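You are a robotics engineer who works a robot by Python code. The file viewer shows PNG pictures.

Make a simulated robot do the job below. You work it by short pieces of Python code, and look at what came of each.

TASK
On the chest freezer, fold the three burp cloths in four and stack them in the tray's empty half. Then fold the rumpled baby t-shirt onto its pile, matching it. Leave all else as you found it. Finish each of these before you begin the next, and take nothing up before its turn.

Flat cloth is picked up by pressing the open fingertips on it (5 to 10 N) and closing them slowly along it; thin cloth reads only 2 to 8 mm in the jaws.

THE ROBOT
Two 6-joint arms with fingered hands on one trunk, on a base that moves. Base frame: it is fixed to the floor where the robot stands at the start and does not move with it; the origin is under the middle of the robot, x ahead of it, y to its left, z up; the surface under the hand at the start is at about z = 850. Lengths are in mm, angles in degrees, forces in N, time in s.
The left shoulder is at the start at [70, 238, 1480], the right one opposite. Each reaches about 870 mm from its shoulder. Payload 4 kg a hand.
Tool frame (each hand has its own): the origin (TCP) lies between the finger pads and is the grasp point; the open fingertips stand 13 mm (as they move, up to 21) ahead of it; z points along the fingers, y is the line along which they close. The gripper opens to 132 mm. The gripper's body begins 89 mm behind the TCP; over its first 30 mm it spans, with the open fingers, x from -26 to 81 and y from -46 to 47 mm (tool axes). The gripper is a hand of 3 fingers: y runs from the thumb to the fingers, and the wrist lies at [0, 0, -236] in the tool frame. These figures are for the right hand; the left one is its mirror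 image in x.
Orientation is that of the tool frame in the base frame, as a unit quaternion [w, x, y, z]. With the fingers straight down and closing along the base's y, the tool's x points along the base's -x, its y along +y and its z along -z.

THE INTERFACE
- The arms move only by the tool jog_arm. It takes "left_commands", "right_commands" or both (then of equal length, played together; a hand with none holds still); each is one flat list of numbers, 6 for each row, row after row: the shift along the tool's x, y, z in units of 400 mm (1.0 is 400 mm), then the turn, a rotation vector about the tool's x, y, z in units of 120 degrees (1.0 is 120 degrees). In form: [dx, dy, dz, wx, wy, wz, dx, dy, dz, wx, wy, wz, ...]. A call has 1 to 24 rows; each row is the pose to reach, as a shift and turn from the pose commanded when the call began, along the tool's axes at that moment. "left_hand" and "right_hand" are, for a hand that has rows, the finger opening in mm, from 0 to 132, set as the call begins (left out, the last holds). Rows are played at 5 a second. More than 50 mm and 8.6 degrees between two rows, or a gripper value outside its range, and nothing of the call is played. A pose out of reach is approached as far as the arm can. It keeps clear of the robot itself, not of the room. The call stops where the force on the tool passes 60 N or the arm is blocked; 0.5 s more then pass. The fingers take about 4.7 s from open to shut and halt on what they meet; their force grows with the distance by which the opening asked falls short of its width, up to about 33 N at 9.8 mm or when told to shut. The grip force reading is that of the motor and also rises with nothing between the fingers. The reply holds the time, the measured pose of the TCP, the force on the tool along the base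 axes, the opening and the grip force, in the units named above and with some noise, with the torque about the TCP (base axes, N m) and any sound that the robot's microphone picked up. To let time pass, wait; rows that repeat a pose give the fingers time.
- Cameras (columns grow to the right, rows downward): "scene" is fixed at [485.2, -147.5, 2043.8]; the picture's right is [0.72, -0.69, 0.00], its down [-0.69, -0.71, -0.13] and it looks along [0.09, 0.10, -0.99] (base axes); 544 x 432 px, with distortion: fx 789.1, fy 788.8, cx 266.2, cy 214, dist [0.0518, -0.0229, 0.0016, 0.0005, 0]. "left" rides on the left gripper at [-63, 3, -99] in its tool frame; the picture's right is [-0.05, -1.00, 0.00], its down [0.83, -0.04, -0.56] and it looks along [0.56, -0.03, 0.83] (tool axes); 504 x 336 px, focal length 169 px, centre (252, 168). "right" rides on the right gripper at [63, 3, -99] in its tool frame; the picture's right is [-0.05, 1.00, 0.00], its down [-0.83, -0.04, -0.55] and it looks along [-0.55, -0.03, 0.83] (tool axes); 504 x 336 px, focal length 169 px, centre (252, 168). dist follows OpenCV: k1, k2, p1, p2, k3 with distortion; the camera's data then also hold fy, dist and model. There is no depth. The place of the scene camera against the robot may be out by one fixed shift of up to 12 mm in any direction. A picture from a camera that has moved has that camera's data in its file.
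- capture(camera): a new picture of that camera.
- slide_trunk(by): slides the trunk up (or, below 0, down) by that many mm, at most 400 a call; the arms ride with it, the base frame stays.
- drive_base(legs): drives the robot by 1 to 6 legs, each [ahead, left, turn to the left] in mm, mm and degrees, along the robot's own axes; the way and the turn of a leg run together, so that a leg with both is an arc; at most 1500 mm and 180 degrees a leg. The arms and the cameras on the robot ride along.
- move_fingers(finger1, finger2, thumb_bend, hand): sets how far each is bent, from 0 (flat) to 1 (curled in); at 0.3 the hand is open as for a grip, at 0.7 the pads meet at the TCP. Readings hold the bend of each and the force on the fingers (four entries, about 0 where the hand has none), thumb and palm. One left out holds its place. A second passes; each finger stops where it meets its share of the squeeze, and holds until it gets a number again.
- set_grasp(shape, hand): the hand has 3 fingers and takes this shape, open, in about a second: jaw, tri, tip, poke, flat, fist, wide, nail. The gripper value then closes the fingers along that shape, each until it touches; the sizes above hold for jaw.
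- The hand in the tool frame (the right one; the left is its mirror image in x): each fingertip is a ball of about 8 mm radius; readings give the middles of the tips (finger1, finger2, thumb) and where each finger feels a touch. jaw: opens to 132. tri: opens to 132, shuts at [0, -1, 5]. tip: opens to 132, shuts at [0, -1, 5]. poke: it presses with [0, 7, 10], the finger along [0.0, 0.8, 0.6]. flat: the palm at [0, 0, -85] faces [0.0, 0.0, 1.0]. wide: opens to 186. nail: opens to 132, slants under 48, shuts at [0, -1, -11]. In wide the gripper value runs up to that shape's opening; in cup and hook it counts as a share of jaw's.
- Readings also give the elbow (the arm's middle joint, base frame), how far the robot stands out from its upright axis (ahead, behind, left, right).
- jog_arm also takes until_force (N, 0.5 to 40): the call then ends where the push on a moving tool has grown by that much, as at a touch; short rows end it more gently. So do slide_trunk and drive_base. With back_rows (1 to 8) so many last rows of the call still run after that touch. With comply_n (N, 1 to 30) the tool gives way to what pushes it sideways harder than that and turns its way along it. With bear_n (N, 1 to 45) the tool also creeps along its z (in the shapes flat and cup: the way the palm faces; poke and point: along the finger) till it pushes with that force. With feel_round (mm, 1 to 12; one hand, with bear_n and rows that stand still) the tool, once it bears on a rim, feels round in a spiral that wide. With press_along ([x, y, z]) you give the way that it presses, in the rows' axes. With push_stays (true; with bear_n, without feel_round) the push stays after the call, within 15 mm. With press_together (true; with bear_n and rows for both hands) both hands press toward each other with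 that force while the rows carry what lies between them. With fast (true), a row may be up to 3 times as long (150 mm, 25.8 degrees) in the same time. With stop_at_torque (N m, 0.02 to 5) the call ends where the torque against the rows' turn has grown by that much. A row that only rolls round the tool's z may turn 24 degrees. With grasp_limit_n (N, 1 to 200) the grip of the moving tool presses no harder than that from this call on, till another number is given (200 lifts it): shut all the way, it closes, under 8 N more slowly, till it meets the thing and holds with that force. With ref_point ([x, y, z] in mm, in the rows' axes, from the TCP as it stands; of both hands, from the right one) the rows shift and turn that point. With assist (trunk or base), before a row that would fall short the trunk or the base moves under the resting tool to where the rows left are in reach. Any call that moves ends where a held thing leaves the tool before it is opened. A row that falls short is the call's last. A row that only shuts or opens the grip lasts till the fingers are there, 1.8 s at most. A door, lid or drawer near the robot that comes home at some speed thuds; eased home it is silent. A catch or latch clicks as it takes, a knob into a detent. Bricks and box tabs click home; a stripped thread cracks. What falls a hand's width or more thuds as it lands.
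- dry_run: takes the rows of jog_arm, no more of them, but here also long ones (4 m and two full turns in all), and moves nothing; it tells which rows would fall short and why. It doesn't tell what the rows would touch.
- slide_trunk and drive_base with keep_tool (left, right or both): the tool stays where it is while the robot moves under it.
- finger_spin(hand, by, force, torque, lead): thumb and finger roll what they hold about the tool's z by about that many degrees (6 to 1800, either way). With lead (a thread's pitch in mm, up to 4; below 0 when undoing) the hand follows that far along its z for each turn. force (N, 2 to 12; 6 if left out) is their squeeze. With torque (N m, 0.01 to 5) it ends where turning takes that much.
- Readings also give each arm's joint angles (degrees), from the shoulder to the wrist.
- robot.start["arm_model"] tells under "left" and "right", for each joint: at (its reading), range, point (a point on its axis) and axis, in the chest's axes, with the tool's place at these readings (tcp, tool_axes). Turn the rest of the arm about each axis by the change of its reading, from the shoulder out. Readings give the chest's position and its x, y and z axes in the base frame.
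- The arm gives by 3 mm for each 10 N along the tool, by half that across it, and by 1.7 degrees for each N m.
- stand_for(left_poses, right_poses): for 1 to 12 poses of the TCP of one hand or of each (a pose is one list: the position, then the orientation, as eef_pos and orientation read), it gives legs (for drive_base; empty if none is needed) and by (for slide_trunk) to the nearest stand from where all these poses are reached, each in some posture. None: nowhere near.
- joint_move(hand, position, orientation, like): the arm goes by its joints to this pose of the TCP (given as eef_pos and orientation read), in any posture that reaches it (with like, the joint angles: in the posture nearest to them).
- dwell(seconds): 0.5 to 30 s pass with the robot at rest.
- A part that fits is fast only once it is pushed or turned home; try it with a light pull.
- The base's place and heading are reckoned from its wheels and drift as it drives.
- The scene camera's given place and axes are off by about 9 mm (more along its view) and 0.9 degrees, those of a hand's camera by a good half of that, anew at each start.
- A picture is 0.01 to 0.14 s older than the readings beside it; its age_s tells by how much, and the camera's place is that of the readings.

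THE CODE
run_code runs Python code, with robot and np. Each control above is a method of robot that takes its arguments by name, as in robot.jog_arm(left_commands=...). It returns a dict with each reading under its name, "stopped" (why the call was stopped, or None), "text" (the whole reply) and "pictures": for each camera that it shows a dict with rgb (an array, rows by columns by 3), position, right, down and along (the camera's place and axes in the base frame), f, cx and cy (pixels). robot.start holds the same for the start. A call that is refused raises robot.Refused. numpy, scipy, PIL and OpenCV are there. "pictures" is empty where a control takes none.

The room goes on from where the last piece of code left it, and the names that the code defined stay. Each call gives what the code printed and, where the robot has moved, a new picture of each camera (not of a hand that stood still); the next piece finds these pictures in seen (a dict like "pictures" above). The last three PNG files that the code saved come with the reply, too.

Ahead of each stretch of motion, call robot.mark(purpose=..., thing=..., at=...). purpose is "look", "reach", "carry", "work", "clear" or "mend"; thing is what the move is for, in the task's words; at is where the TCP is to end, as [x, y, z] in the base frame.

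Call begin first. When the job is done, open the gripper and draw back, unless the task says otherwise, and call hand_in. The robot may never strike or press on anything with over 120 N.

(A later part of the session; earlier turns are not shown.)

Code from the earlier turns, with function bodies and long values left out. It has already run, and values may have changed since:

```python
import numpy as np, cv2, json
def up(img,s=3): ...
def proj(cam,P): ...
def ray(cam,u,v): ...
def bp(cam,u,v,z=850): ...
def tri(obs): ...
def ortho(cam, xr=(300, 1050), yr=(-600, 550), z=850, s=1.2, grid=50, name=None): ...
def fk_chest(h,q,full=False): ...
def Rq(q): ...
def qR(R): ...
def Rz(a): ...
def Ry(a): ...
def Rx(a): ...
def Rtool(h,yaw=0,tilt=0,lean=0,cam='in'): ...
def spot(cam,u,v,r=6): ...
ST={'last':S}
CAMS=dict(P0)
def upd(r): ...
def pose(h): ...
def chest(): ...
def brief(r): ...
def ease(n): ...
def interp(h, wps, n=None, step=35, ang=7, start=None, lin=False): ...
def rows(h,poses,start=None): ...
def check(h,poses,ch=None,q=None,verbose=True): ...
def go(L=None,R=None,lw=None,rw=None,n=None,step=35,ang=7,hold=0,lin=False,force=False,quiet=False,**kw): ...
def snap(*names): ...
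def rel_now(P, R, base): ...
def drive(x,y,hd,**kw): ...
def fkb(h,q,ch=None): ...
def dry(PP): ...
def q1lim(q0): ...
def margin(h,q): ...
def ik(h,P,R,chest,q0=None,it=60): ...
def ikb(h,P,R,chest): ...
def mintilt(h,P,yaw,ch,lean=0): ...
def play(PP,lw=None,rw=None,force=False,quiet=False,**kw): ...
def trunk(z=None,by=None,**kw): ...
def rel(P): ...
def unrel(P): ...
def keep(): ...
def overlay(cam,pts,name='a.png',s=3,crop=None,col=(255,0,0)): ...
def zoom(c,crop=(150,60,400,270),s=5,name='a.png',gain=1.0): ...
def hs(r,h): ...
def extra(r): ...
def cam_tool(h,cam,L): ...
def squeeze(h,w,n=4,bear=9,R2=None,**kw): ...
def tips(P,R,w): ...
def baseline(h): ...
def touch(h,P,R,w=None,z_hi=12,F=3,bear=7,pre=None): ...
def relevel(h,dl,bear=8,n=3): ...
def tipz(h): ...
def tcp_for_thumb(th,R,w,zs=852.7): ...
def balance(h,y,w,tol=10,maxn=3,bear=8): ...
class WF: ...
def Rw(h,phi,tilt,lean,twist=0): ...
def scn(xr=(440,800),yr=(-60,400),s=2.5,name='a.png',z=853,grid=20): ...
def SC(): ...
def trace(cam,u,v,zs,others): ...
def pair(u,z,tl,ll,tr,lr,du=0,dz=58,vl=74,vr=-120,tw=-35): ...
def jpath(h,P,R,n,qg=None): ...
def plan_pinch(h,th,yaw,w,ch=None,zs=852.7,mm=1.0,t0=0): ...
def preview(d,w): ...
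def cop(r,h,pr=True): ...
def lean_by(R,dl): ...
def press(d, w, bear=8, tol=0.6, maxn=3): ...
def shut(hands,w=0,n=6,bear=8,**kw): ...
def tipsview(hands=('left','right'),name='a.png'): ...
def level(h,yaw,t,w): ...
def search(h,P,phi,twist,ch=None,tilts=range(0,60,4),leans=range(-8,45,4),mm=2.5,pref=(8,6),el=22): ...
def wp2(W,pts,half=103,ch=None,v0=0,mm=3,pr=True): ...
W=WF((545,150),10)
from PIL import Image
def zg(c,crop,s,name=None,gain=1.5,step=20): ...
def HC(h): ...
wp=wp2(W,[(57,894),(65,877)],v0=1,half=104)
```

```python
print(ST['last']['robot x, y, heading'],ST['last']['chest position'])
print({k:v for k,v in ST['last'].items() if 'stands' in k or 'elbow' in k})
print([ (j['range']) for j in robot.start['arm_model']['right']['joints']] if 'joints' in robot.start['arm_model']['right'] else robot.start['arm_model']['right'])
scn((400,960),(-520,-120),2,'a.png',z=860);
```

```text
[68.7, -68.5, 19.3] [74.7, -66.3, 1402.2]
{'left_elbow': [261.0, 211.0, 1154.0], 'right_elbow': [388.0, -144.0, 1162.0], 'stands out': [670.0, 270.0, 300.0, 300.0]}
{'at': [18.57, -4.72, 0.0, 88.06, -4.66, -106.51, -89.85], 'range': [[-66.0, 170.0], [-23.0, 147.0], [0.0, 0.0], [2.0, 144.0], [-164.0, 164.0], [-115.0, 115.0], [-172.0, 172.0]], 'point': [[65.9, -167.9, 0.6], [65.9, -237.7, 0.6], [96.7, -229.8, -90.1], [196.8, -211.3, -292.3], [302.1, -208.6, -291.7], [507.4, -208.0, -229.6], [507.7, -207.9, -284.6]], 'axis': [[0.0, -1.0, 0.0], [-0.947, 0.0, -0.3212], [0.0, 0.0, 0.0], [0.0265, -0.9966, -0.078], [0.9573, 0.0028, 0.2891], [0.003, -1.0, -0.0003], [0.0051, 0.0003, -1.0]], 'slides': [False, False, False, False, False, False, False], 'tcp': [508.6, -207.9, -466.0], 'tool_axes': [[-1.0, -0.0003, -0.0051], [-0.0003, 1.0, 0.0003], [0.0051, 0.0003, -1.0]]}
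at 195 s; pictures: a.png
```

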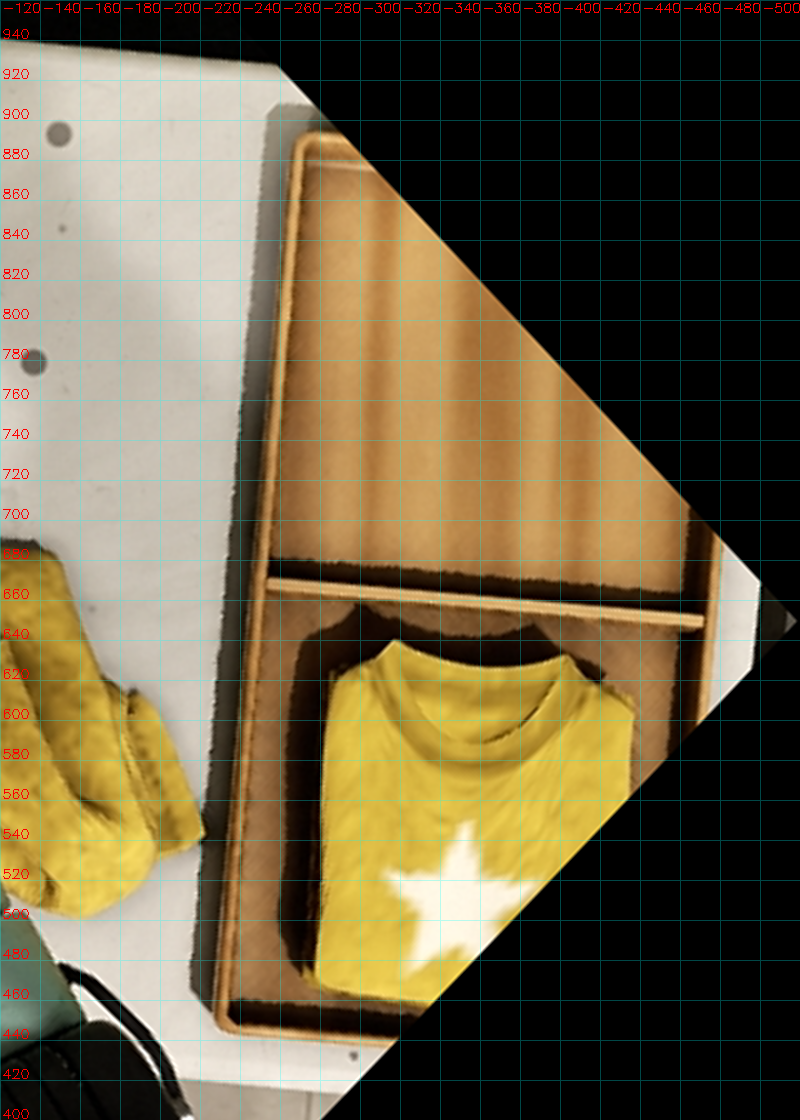

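```python
def chs(x,y,hd,z): 
    o=Rz(hd)@np.array([6.4,0,0]); return (x+o[0],y+o[1],z,hd)
def Rd(yaw,tilt=0,lean=0,h='right'): return Rtool(h,yaw,tilt,lean)
for hd in (35,40,45,50):
  for cz in (1400,1350):
    ch=chs(80,-80,hd,cz); o=[]
    for P,R in (((632,167,866),Rd(100)),((632,167,1030),Rd(100)),((700,-100,1040),Rd(92)),((755,-280,1010),Rd(85,0,10)),((758,-415,885),Rd(85,0,30)),((758,-415,885),Rd(85,0,0))):
        m,q=ikb('right',np.array(P,float),R,ch); o.append((round(m),q.round().astype(int).tolist()))
    print(hd,cz,o)
```

```text
35 1400 [(2, [38, -12, 0, 43, -10, -82, -56]), (-1, [39, -16, 0, 71, -13, -111, -60]), (-4, [22, 26, 0, 98, 28, -119, -53]), (34, [-1, 66, 0, 85, 74, -81, -55]), (9, [25, 54, 0, 11, 83, -78, -122]), (41, [2, 56, 0, 58, 59, -74, -77])]
35 1350 [(1, [36, -14, 0, 56, -11, -93, -57]), (-3, [43, -17, 0, 74, -14, -118, -60]), (-11, [27, 28, 0, 101, 31, -126, -51]), (35, [-3, 75, 0, 89, 83, -80, -52]), (39, [0, 63, 0, 41, 102, -76, -105]), (39, [-5, 64, 0, 67, 68, -76, -72])]
40 1400 [(6, [33, -8, 0, 54, -7, -87, -55]), (1, [36, -10, 0, 78, -9, -114, -58]), (1, [15, 39, 0, 102, 41, -114, -44]), (-122, [-25, 86, 0, 87, 96, -58, -52]), (9, [15, 58, 0, 11, 95, -78, -123]), (49, [-13, 64, 0, 60, 73, -66, -75])]
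40 1350 [(5, [32, -9, 0, 64, -7, -96, -56]), (-6, [40, -10, 0, 81, -9, -121, -58]), (-6, [19, 41, 0, 105, 46, -121, -40]), (-165, [-16, 83, 0, 91, 89, -67, -45]), (39, [-17, 69, 0, 41, 121, -70, -109]), (5, [-61, 102, 0, 68, 131, -39, -80])]
45 1400 [(10, [28, -3, 0, 62, -2, -90, -54]), (-2, [33, -3, 0, 84, -3, -117, -55]), (12, [4, 55, 0, 106, 57, -103, -34]), (-193, [-29, 83, 0, 90, 89, -54, -43]), (-101, [4, 60, 0, 11, 107, -77, -126]), (-20, [-86, 108, 0, 60, 173, -31, -106])]
45 1350 [(9, [28, -3, 0, 71, -3, -99, -54]), (-9, [37, -3, 0, 88, -3, -124, -55]), (8, [8, 60, 0, 109, 64, -107, -30]), (-241, [-23, 83, 0, 96, 85, -60, -35]), (24, [-34, 73, 0, 40, 140, -67, -116]), (-130, [-37, 79, 0, 66, 97, -55, -70])]
50 1400 [(14, [23, 3, 0, 69, 3, -92, -51]), (-5, [29, 4, 0, 90, 4, -120, -50]), (-103, [-22, 90, 0, 108, 83, -70, -22]), (-274, [-41, 83, 0, 96, 84, -42, -32]), (-104, [-9, 62, 0, 11, 121, -76, -128]), (12, [-54, 81, 0, 60, 119, -41, -83])]
50 1350 [(14, [24, 4, 0, 77, 3, -101, -51]), (-12, [33, 5, 0, 93, 5, -127, -50]), (-125, [0, 71, 0, 110, 73, -98, -22]), (-324, [-30, 83, 0, 104, 82, -55, -24]), (8, [-47, 73, 0, 37, 156, -67, -123]), (-147, [-55, 84, 0, 63, 116, -42, -75])]
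at 195 s; pictures: none, as the robot has not moved
```

```python
PL=unrel((520,175,985)); RL=Rtool('left',19.3-15,0,8)
PR=unrel((590,-95,975)); RR=Rtool('right',82,0,0)
s=search('right',PR,82,0,tilts=range(-30,30,4),leans=range(-20,30,4),pref=(0,0)); print(s)
RR=Rtool('right',82,s[0],s[1])
robot.mark(purpose='clear',thing='blue burp cloth',at=PR.tolist())
r=go(L=[(pose('left')[0]+[0,0,40],None),(PL,RL)],R=[(pose('right')[0]+[0,0,40],None),(PR,RR)],rw=50,lw=44)
robot.mark(purpose='reach',thing='blue burp cloth: middle line for the second fold',at=[632,167,975])
drive(84,-85,37)
snap('scene','right')
scn((480,780),(0,340),3,'c.png'); zg('right',(60,0,444,300),2.5,'a.png');
```

```text
(6, 8, 2.9)
left n 10 worst margin (-0.2, 9, array([  18.,  -10.,    0.,   98.,   -8., -108.,  -16.]))
right n 10 worst margin (1.0, 4, array([  35.,  -13.,    0.,   63.,    4., -101.,  -26.]))
Traceback (most recent call last):
  File "code99", line 6, in <module>
    r=go(L=[(pose('left')[0]+[0,0,40],None),(PL,RL)],R=[(pose('right')[0]+[0,0,40],None),(PR,RR)],rw=50,lw=44)
  File "code7", line 52, in go
    return play(PP,lw,rw,force,quiet,**kw)
  File "code13", line 9, in play
    raise Exception(d['text'])
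Exception: left hand would fall short: row 10 (row 10: the arm would meet the robot's body; short by 15.0 mm and 2.0 degrees; the last pose is in reach with the trunk moved by 50.0 mm; with assist the robot looks for a place from which the rows are in reach)
left fingertips at the last pose, as now bent (base frame): [[552.0, 262.0, 986.0], [550.0, 286.0, 986.0], [465.0, 267.0, 975.0]]
right fingertips at the last pose, as now bent (base frame): [[656.0, 82.0, 977.0], [680.0, 80.0, 974.0], [657.0, -4.0, 965.0]]
at 195 s; pictures: scene
```

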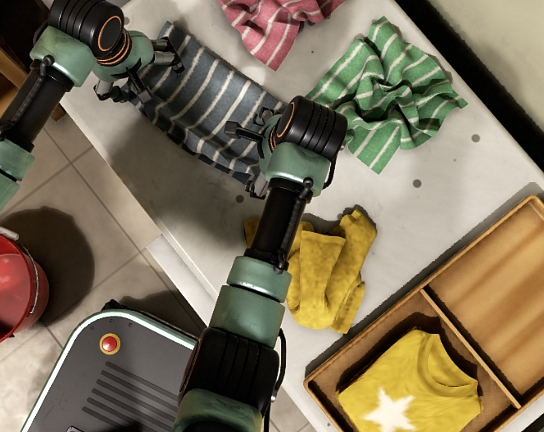

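```python
PL=unrel((530,215,985)); RL=Rtool('left',19.3-15,4,10)
PR=unrel((590,-110,975))
robot.mark(purpose='clear',thing='blue burp cloth',at=PR.tolist())
r=go(L=[(pose('left')[0]+[0,0,40],None),(PL,RL)],R=[(pose('right')[0]+[0,-4,40],None),(PR,RR)],rw=50,lw=44)
robot.mark(purpose='reach',thing='blue burp cloth: middle line for the second fold',at=[632,167,975])
drive(84,-85,37)
snap('scene','right')
scn((480,780),(0,340),3,'c.png'); zg('right',(60,0,444,300),2.5,'a.png');
```

```text
NOTE ["left joints allow a turn about the tool's z of: [160.0, -180.0]", "right joints allow a turn about the tool's z of: [220.0, -110.0]"]
t 197.7 stopped None
  left [503.5, 312.0, 984.7] F [-0.3, 0.1, -0.6] w 43.3 gf 0.0 q [18.2, 0.8, 0.0, 97.7, 7.4, -107.1, -12.5]
  right [667.7, 25.3, 975.5] F [0.3, 0.2, 0.5] w 51.1 gf 0.0 q [37.8, -10.7, 0.0, 64.1, 1.2, -103.2, -56.5]
t 199.2 stopped None
  left [384.4, 408.8, 985.0] F [-0.2, 0.1, -0.1] w 43.3 gf 0.1 q [18.3, 0.8, 0.0, 97.8, 7.4, -107.2, -12.5]
  right [627.6, 185.5, 975.2] F [0.2, 0.5, 0.6] w 51.1 gf 0.2 q [37.8, -10.7, 0.0, 64.2, 1.2, -103.2, -56.3]
[85.9, -86.1, 36.8] [89.8, -81.7, 1402.2]
at 199 s; pictures: scene, right, left, c.png, a.png
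```

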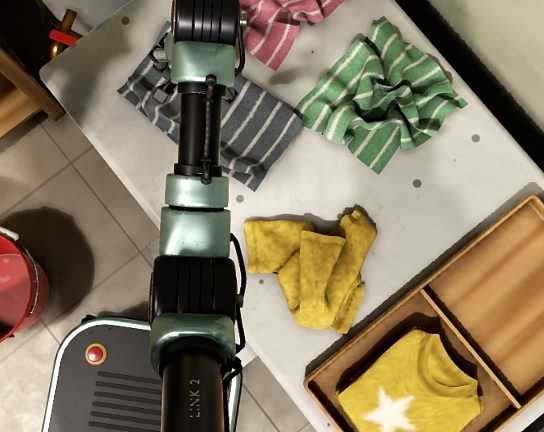

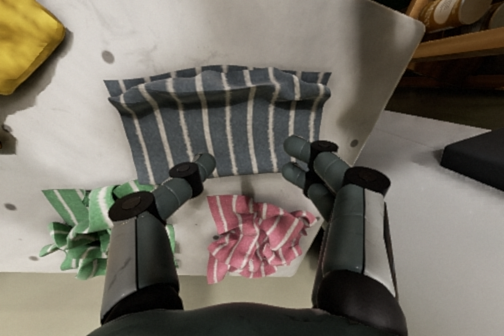

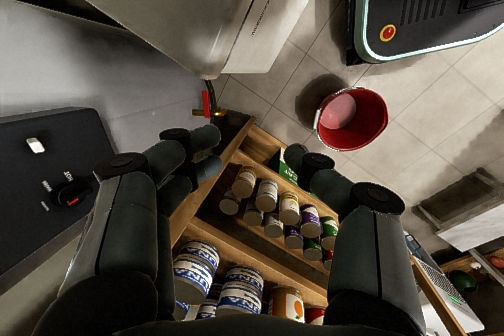

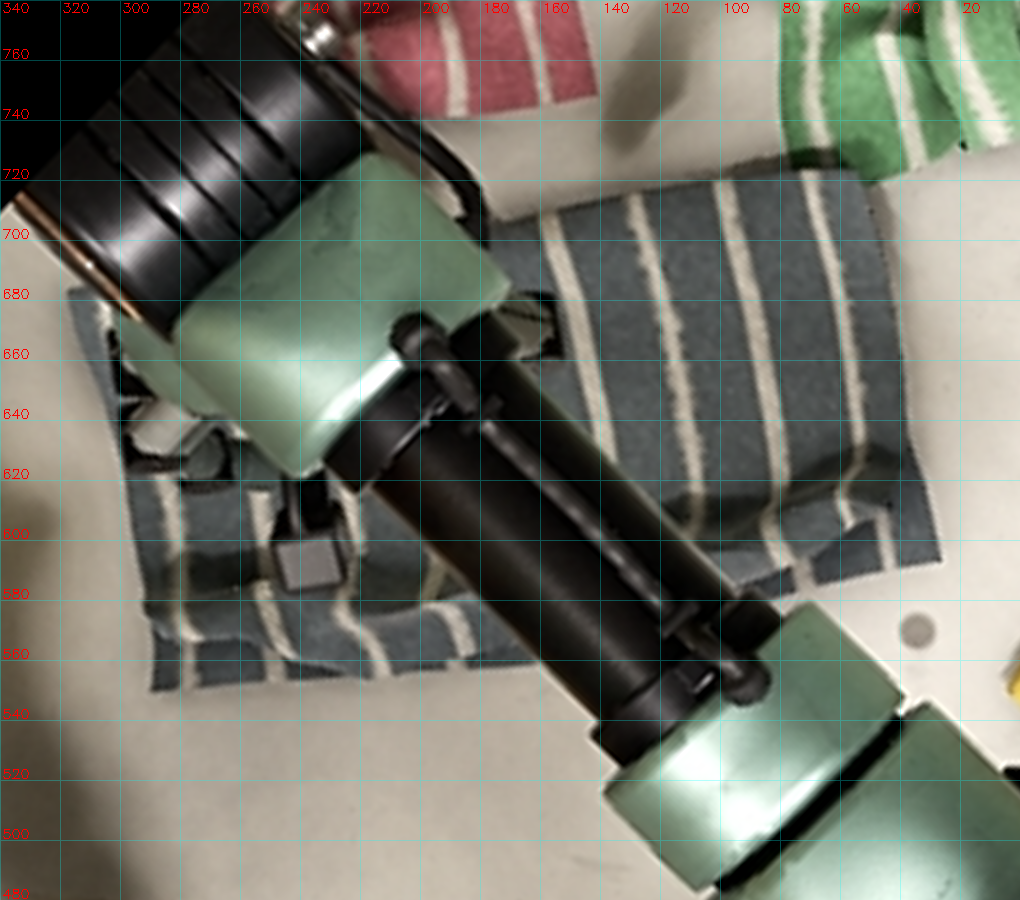

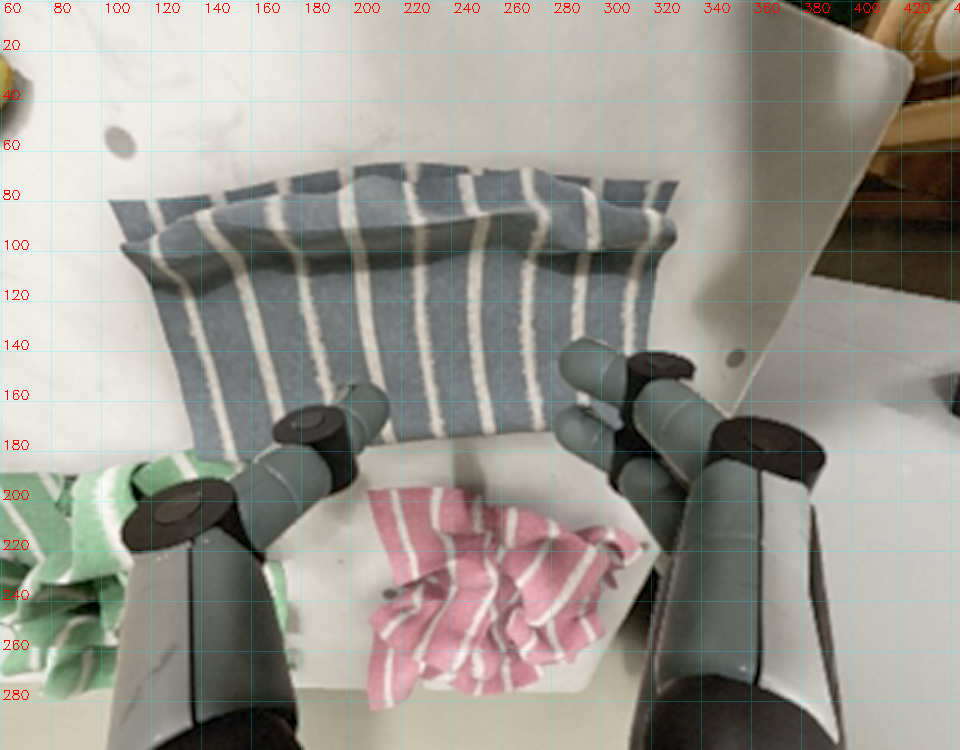

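```python
c=HC('right')
for nm,uv,z in (('nr',(103,80),853),('nl',(331,72),853),('s5n',(224,65),853),('s5m',(229,130),856),('s5f',(234,175),860),('spot',(107,56),851),('spot2',(354,143),851),('fr',(138,184),858)):
    print(nm,bp(c,*uv,z).round(0))
ortho(c,(480,1000),(-120,420),z=855,s=1.8,grid=20,name='a.png');
```

```text
nr [592.  34. 853.]
nl [553. 295. 853.]
s5n [562. 164. 853.]
s5m [635. 174. 856.]
s5f [701. 185. 860.]
spot [569.  43. 851.]
spot2 [641. 367. 851.]
fr [722.  50. 858.]
at 199 s; pictures: a.png
```

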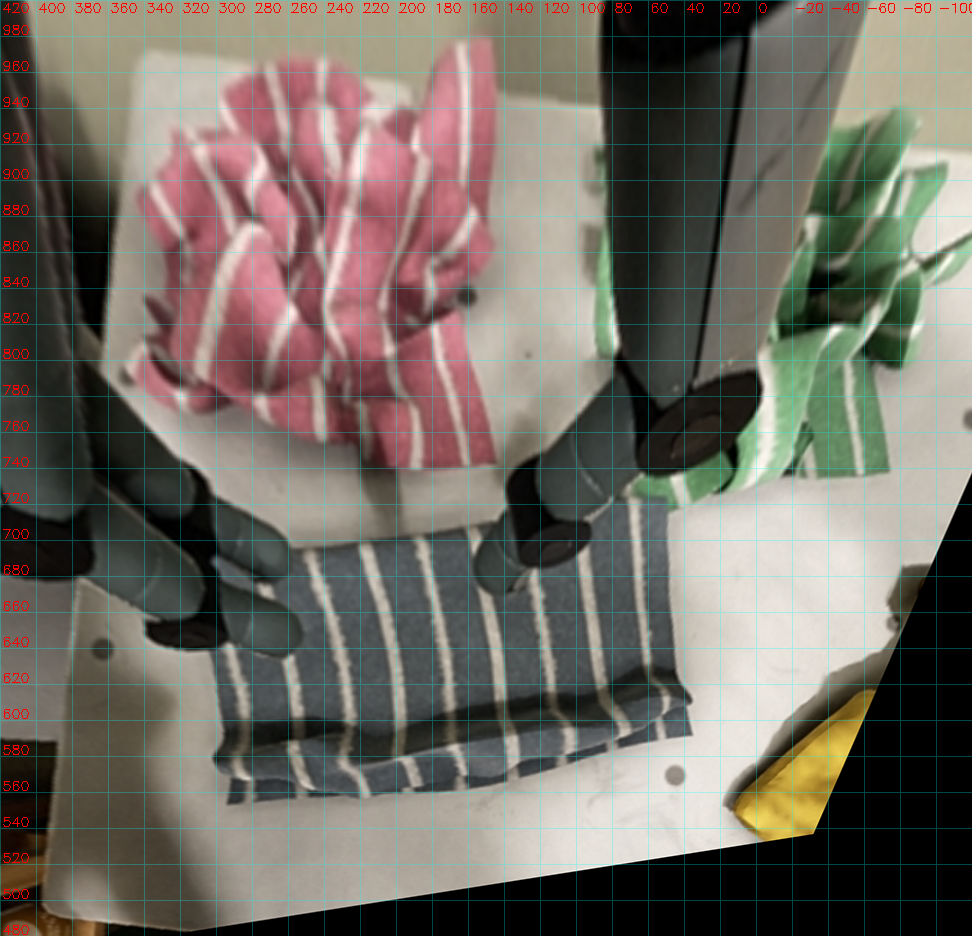

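```python
w=46; R=level('right',98.6,0,w); T=tips((0,0,0),R,w); P=np.array([631,172,854.7+8-T[:,2].min()]); print(P,ikb('right',P,R,chest()))
robot.mark(purpose='reach',thing='blue burp cloth: middle line for the second fold',at=P.tolist())
r=go(R=[(P+[0,0,15],R)],rw=w,hold=1)
press({'right':(P,R)},w)
r=shut(['right'],18,5,grasp_limit_n=15)
snap('right','scene'); zg('right',(100,0,400,260),3.3,'a.png');
```

```text
[631.         172.         868.39934488] (2.590270327954478, array([ 37.84963015, -12.17213721,   0.        ,  43.89298519,
       -10.37816367, -83.19131731, -52.89852017]))
NOTE ["right joints allow a turn about the tool's z of: [220.0, -110.0]"]
t 200.4 stopped None
  left [384.1, 408.8, 985.2] F [-0.4, 0.1, -0.1] w 43.3 gf 0.0 q [18.3, 0.8, 0.0, 97.8, 7.3, -107.2, -12.5]
  right [630.9, 172.0, 883.2] F [0.2, 0.3, 0.6] w 45.2 gf 0.2 q [36.1, -12.7, 0.0, 50.1, -11.1, -87.3, -53.6]
   right cop 30.4 Fz -7.4 z 866.4 lean -0.3 w 45.0 ff [0.1, 0.0, 0.1, 0.0, 0.0, 0.0]
   right cop 0.6 Fz -7.8 z 866.2 lean 0.4 w 45.8 ff [0.1, 0.1, 0.0, 0.0, 0.1, 0.0]
[] 205.0
right [631.2, 173.5, 864.5] F [-0.9, 0.2, 10.8] w 11.6 gf 0.9 ff [0.0, 0.1, 0.0, 0.0, 0.0, 0.0] tips [[12.4, 10.3, 4.0], [-12.6, 11.8, 4.2], [-0.7, -9.8, 2.0]] touch None
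at 205 s; pictures: scene, right, a.png
```

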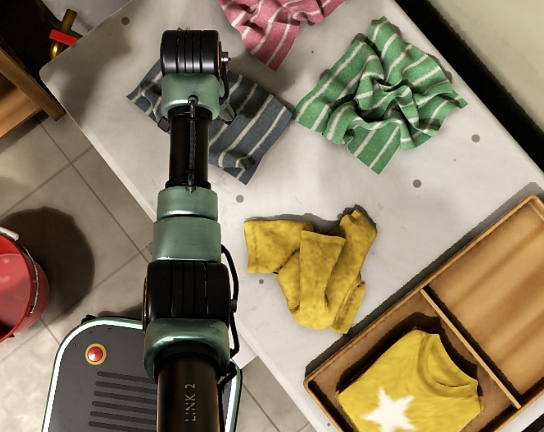

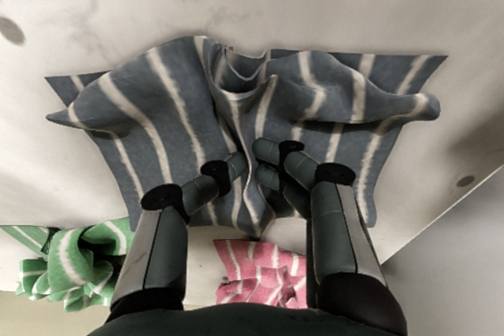

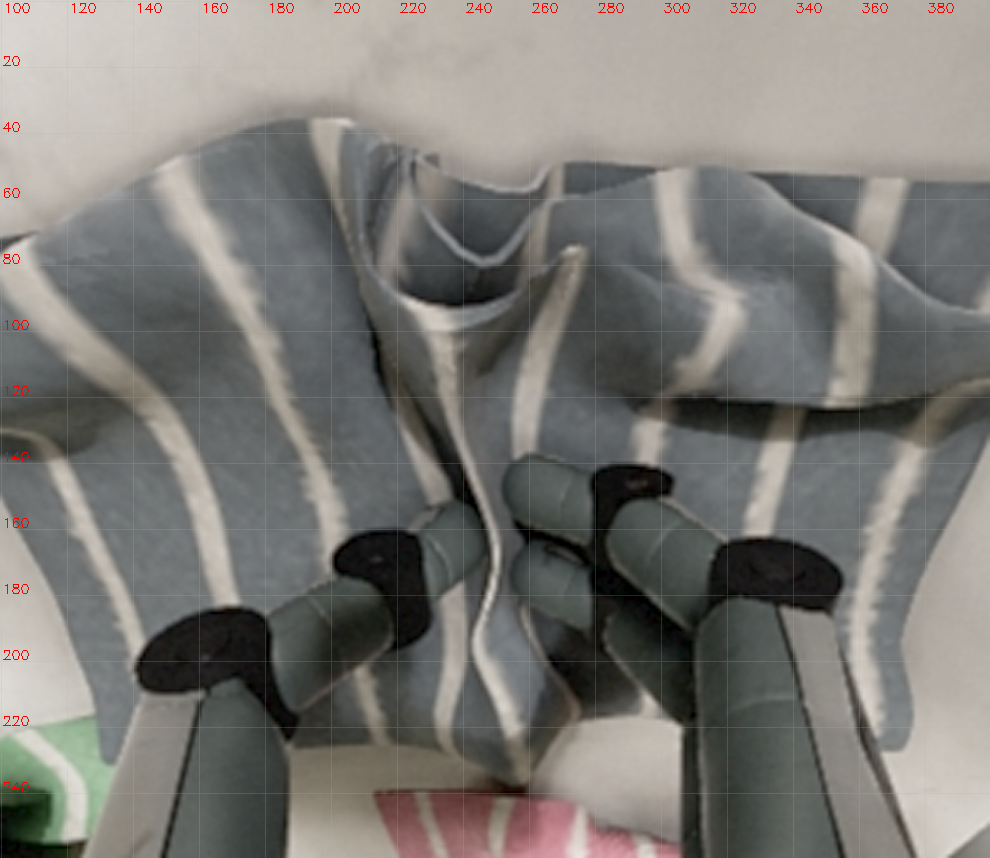

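```python
r=shut(['right'],0,4,bear=5,grasp_limit_n=15)
P,R=pose('right')
robot.mark(purpose='work',thing='blue burp cloth: second fold along its middle',at=[631,160,1040])
r=go(R=[(P+[0,-2,70],None)],step=14)
snap('right','scene'); zg('right',(100,0,400,260),3.3,'a.png');
```

```text
[] 206.2
right [631.4, 173.3, 864.8] F [-0.7, 0.7, 4.9] w 8.7 gf 14.6 ff [0.0, 0.0, 0.0, 0.0, 0.1, 0.0] tips [[12.2, 8.1, 3.8], [-11.7, 10.0, 3.1], [0.0, -9.3, 1.7]] touch None
NOTE ["right joints allow a turn about the tool's z of: [220.0, -110.0]"]
t 207.9 stopped None
  left [384.0, 408.9, 985.2] F [-0.2, 0.2, 0.4] w 43.3 gf 0.1 q [18.3, 0.8, 0.0, 97.7, 7.3, -107.2, -12.5]
  right [630.4, 170.3, 932.0] F [-0.2, 0.3, 0.2] w 8.2 gf 14.7 q [34.2, -13.3, 0.0, 62.2, -10.8, -96.6, -55.6]
at 208 s; pictures: scene, right, a.png
```

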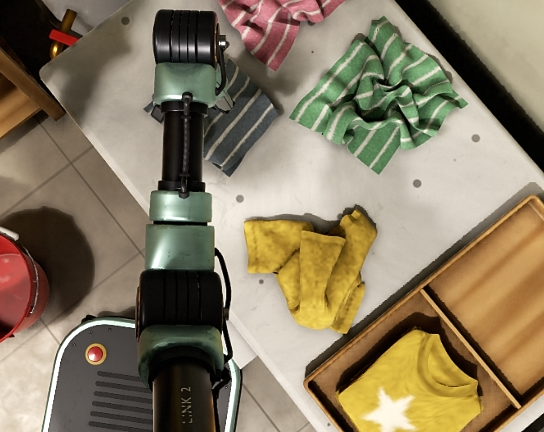

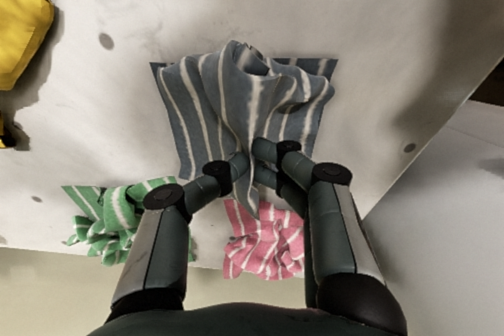

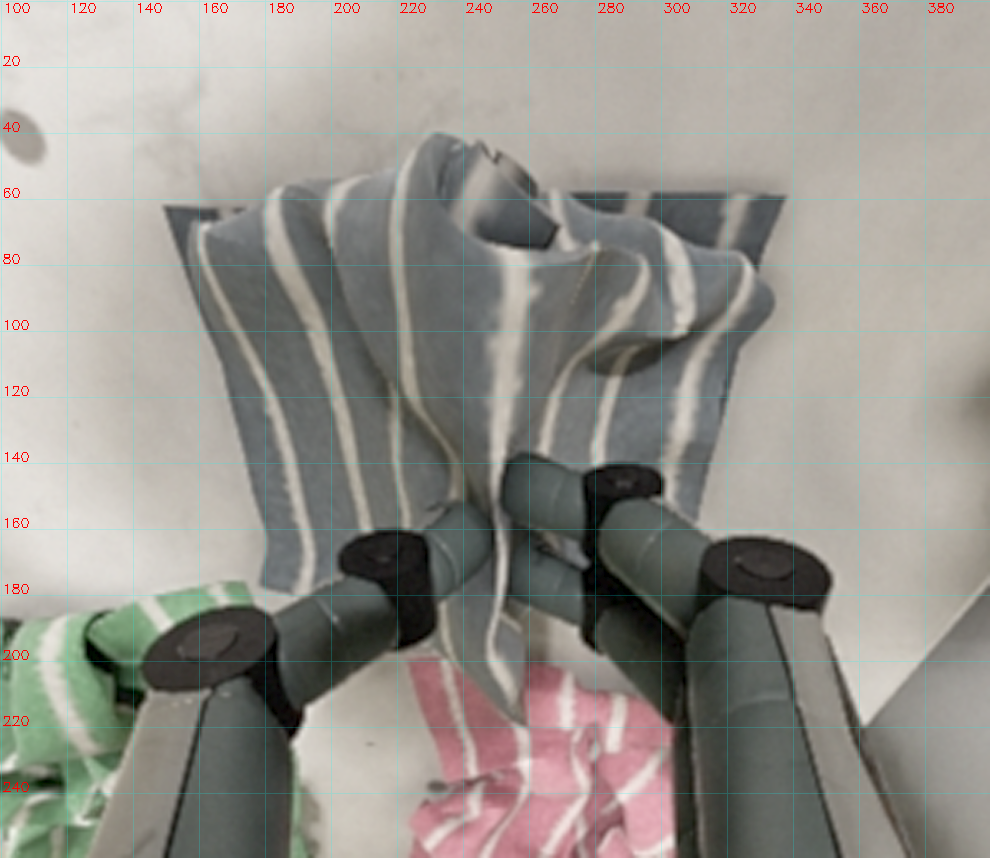

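```python
def srch(h,P,yaw,pref=(0,0),mm=2.5,tr=range(-30,31,3),lr=range(-30,46,3),ch=None):
    s=search(h,np.array(P,float),yaw,0,ch,tilts=tr,leans=lr,pref=pref,mm=mm); return s
P1=np.array([640,130,1040.]); s=srch('right',P1,96); print(s)
r=go(R=[((632,165,990),Rtool('right',97,s[0]/2,s[1]/2)),(P1,Rtool('right',96,s[0],s[1]))],step=16)
snap('right','scene','left'); zg('right',(100,0,400,260),3.3,'a.png');
```

```text
(-3, 9, 2.7)
NOTE ["right joints allow a turn about the tool's z of: [220.0, -110.0]"]
t 210.0 stopped None
  left [384.2, 408.5, 985.3] F [-0.4, 0.0, 0.0] w 43.3 gf 0.0 q [18.3, 0.8, 0.0, 97.7, 7.4, -107.2, -12.5]
  right [640.6, 129.5, 1040.1] F [0.3, 0.6, 0.4] w 8.0 gf 14.9 q [29.6, -8.6, 0.0, 90.6, -2.1, -113.0, -56.0]
at 211 s; pictures: scene, right, a.png
```

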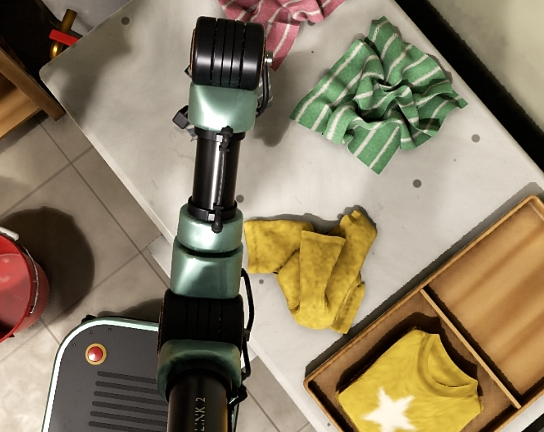

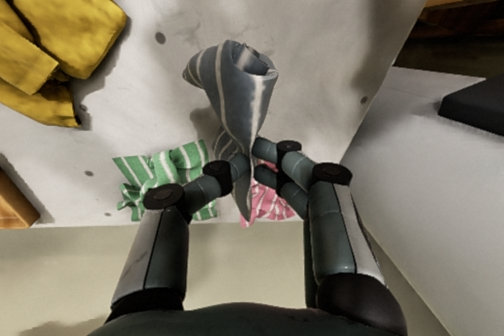

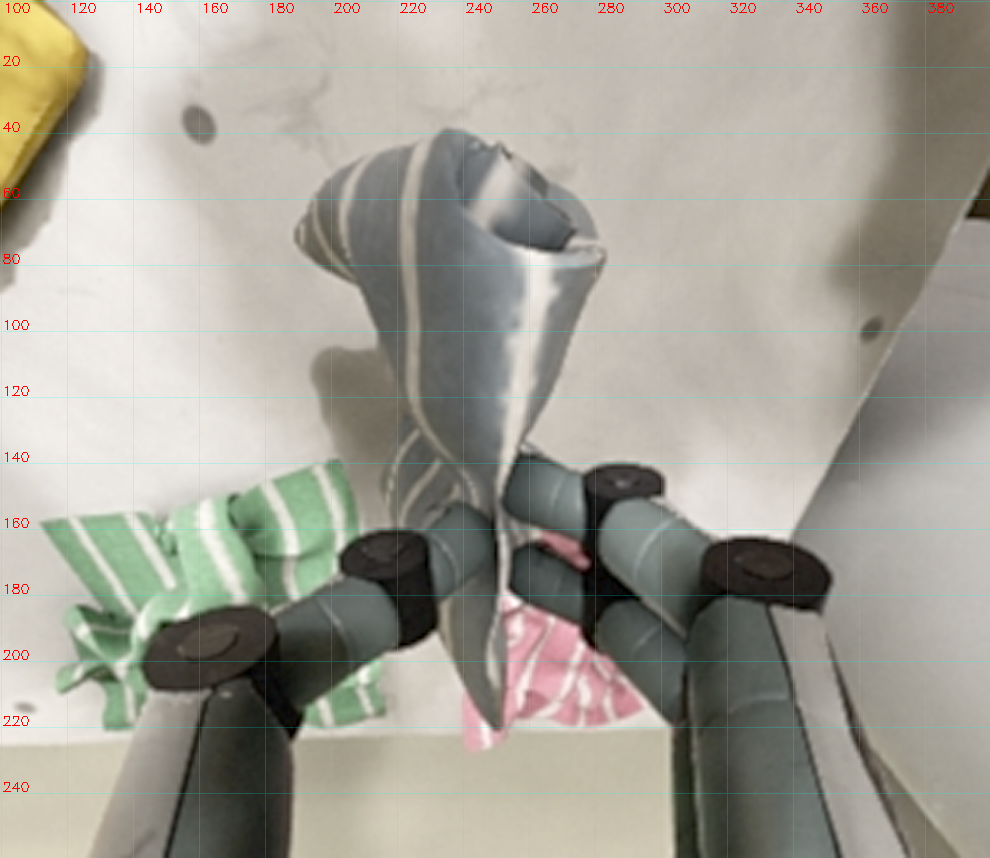

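```python
wps=[]
for P,yaw in (((700,-20,1048),92),((750,-150,1045),87)):
    s=srch('right',P,yaw,pref=(0,5)); print(s); wps.append((np.array(P,float),Rtool('right',yaw,s[0],s[1])))
robot.mark(purpose='carry',thing="blue burp cloth to the tray's empty half",at=[764,-405,885])
r=go(R=wps,step=28)
snap('right','scene'); Image.fromarray(up(CAMS['right']['rgb'],2)).save('a.png');zg('right',(0,60,260,280),4,'b.png');zg('scene',(340,170,544,400),4.5,'c.png');
```

```text
(-6, 9, 2.6)
(0, 6, 8.7)
NOTE ["right joints allow a turn about the tool's z of: [210.0, -120.0]"]
t 214.2 stopped None
  left [384.8, 407.8, 985.5] F [-0.3, 0.1, 0.2] w 43.3 gf 0.1 q [18.4, 0.8, 0.0, 97.6, 7.3, -107.2, -12.5]
  right [748.9, -150.0, 1043.7] F [-0.2, 0.4, 0.2] w 8.0 gf 15.2 q [17.6, 44.1, 0.0, 93.4, 49.8, -105.8, -46.1]
at 215 s; pictures: scene, right, a.png, b.png, c.png
```

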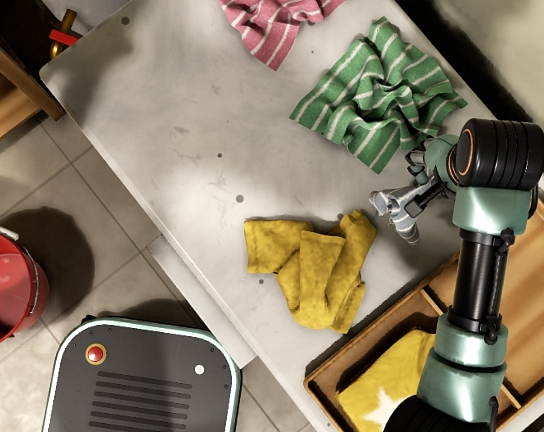

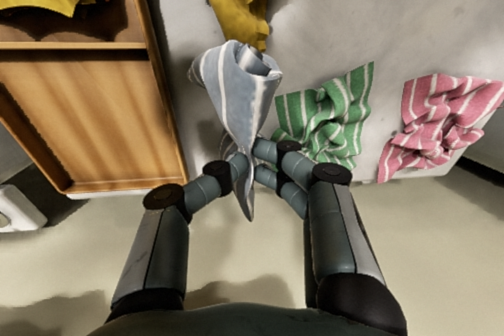

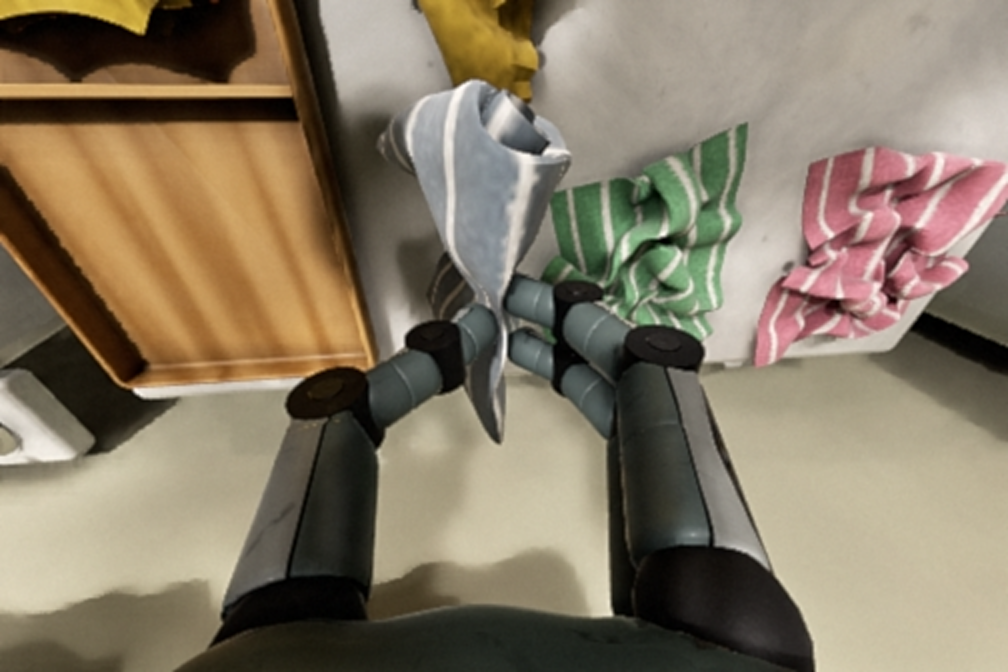

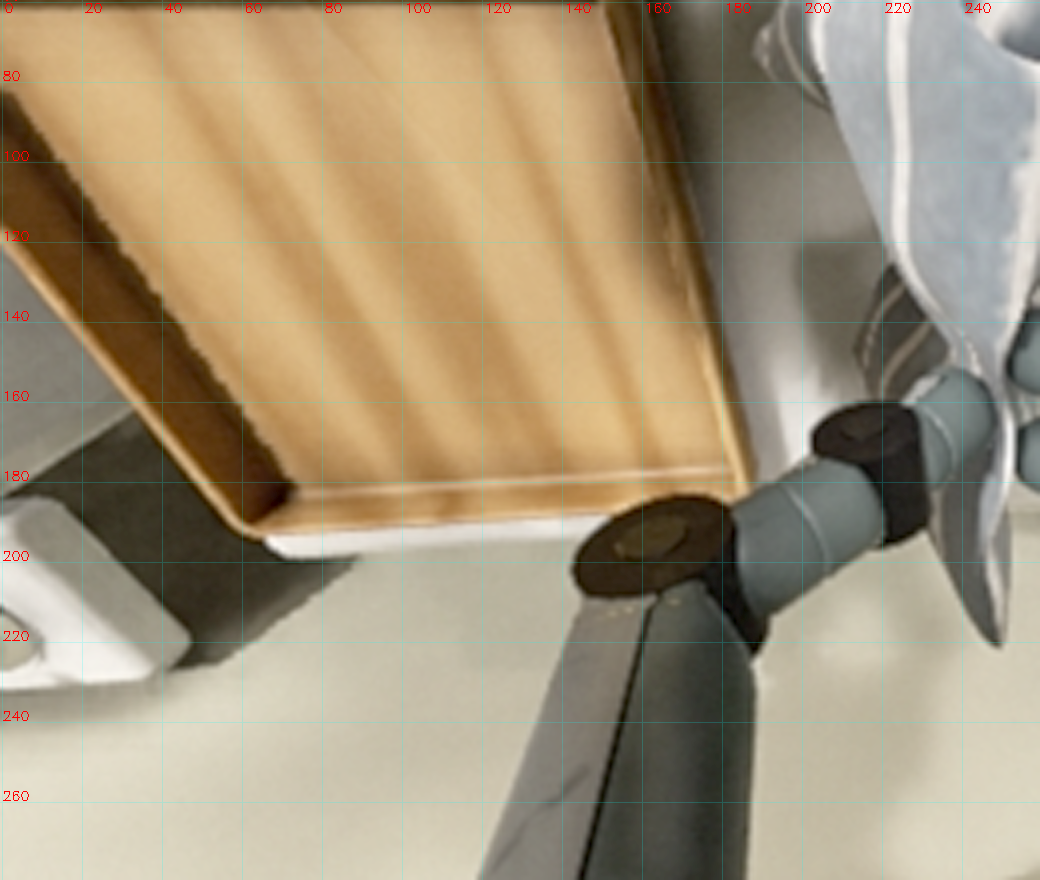

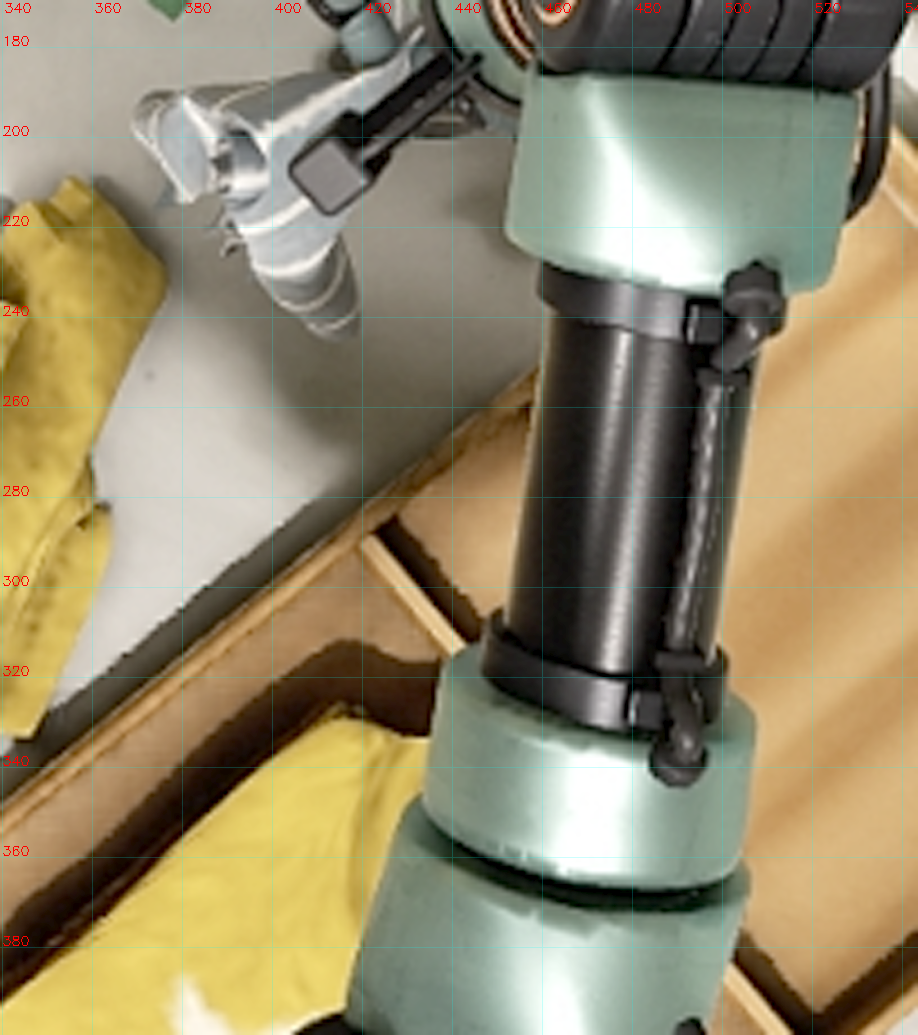

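```python
c=HC('right')
print(tri([(c,146,45.5),(SC(),421,290)]))
for nm,uv in (('floor FR',(73,182)),('floor FL',(182,176))): print(nm,[bp(c,*uv,z).round(0) for z in (856,)])
for nm,uv in (('rim FR',(61,193)),('rim R',(0,116)),('rim FL',(186,186)),('rim L',(150,45)),('div',(0,46)),('div',(146,45.5))): print(nm,[bp(c,*uv,z).round(0) for z in (875,885,895)])
print('spot',[bp(c,*uv,851).round(0) for uv in [(383,119)]])
ortho(c,(600,960),(-520,-160),z=885,s=2.5,grid=20,name='a.png');
```

```text
(array([ 664.03423073, -251.43743271,  876.58364476]), [1.855577838069417, 1.8555778380695978])
floor FR [array([ 848., -477.,  856.])]
floor FL [array([ 871., -279.,  856.])]
rim FR [array([ 856., -489.,  875.]), array([ 849., -477.,  885.]), array([ 843., -464.,  895.])]
rim R [array([ 718., -473.,  875.]), array([ 717., -461.,  885.]), array([ 716., -449.,  895.])]
rim FL [array([ 883., -271.,  875.]), array([ 875., -267.,  885.]), array([ 868., -263.,  895.])]
rim L [array([ 663., -246.,  875.]), array([ 664., -242.,  885.]), array([ 664., -239.,  895.])]
div [array([ 647., -409.,  875.]), array([ 648., -400.,  885.]), array([ 650., -390.,  895.])]
div [array([ 663., -251.,  875.]), array([ 664., -247.,  885.]), array([ 664., -243.,  895.])]
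spot [array([814., 121., 851.])]
at 215 s; pictures: a.png
```

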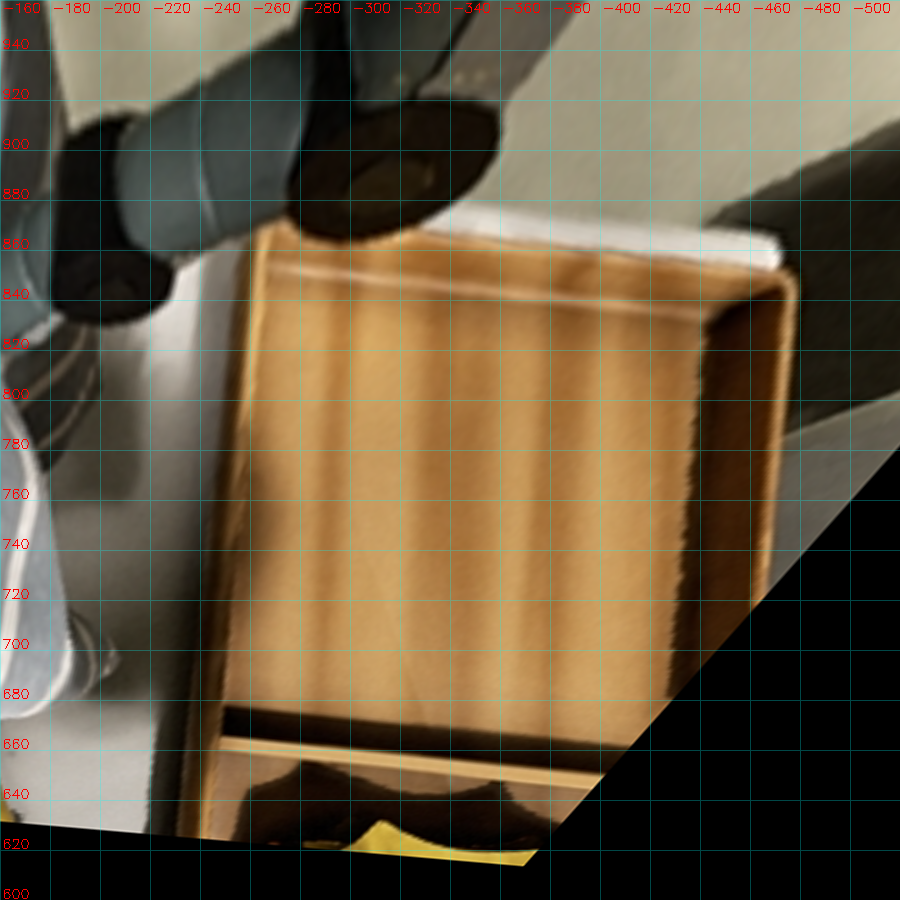

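```python
TR=WF((757,-360),-6)
def traywp(pts,du=0,pr=True):
    out=[]
    for v,z,ln in pts:
        P=TR.p(du,v,z); s=srch('right',P,84,pref=(0,ln))
        if pr: print(v,z,P.round(),s)
        out.append((P,Rtool('right',84,s[0],s[1])))
    return out
wps=traywp([(160,1003,6),(116,985,9),(68,960,12),(25,928,15),(-15,900,15),(-54,883,15)],du=3)
r=go(R=wps,step=14)
snap('right','scene'); Image.fromarray(up(CAMS['right']['rgb'],2)).save('a.png');zg('scene',(340,170,544,400),4.5,'c.png');
```

```text
160 1003 [ 777. -201. 1003.] (0, 6, 18.2)
116 985 [ 772. -245.  985.] (0, 9, 29.0)
68 960 [ 767. -293.  960.] (0, 12, 40.6)
25 928 [ 763. -335.  928.] (0, 15, 47.7)
-15 900 [ 758. -375.  900.] (0, 15, 49.1)
-54 883 [ 754. -414.  883.] (0, 15, 49.1)
NOTE ["right joints allow a turn about the tool's z of: [230.0, -110.0]"]
NOTE ["right joints allow a turn about the tool's z of: [260.0, -80.0]"]
t 221.8 stopped None
  left [384.8, 407.7, 985.5] F [-0.3, 0.1, 0.3] w 43.3 gf 0.1 q [18.5, 0.8, 0.0, 97.4, 7.4, -107.1, -12.5]
  right [753.8, -413.3, 882.8] F [-0.3, 0.3, 0.5] w 8.0 gf 15.2 q [-9.5, 62.0, 0.0, 53.9, 88.9, -64.3, -88.9]
at 222 s; pictures: scene, right, a.png, c.png
```

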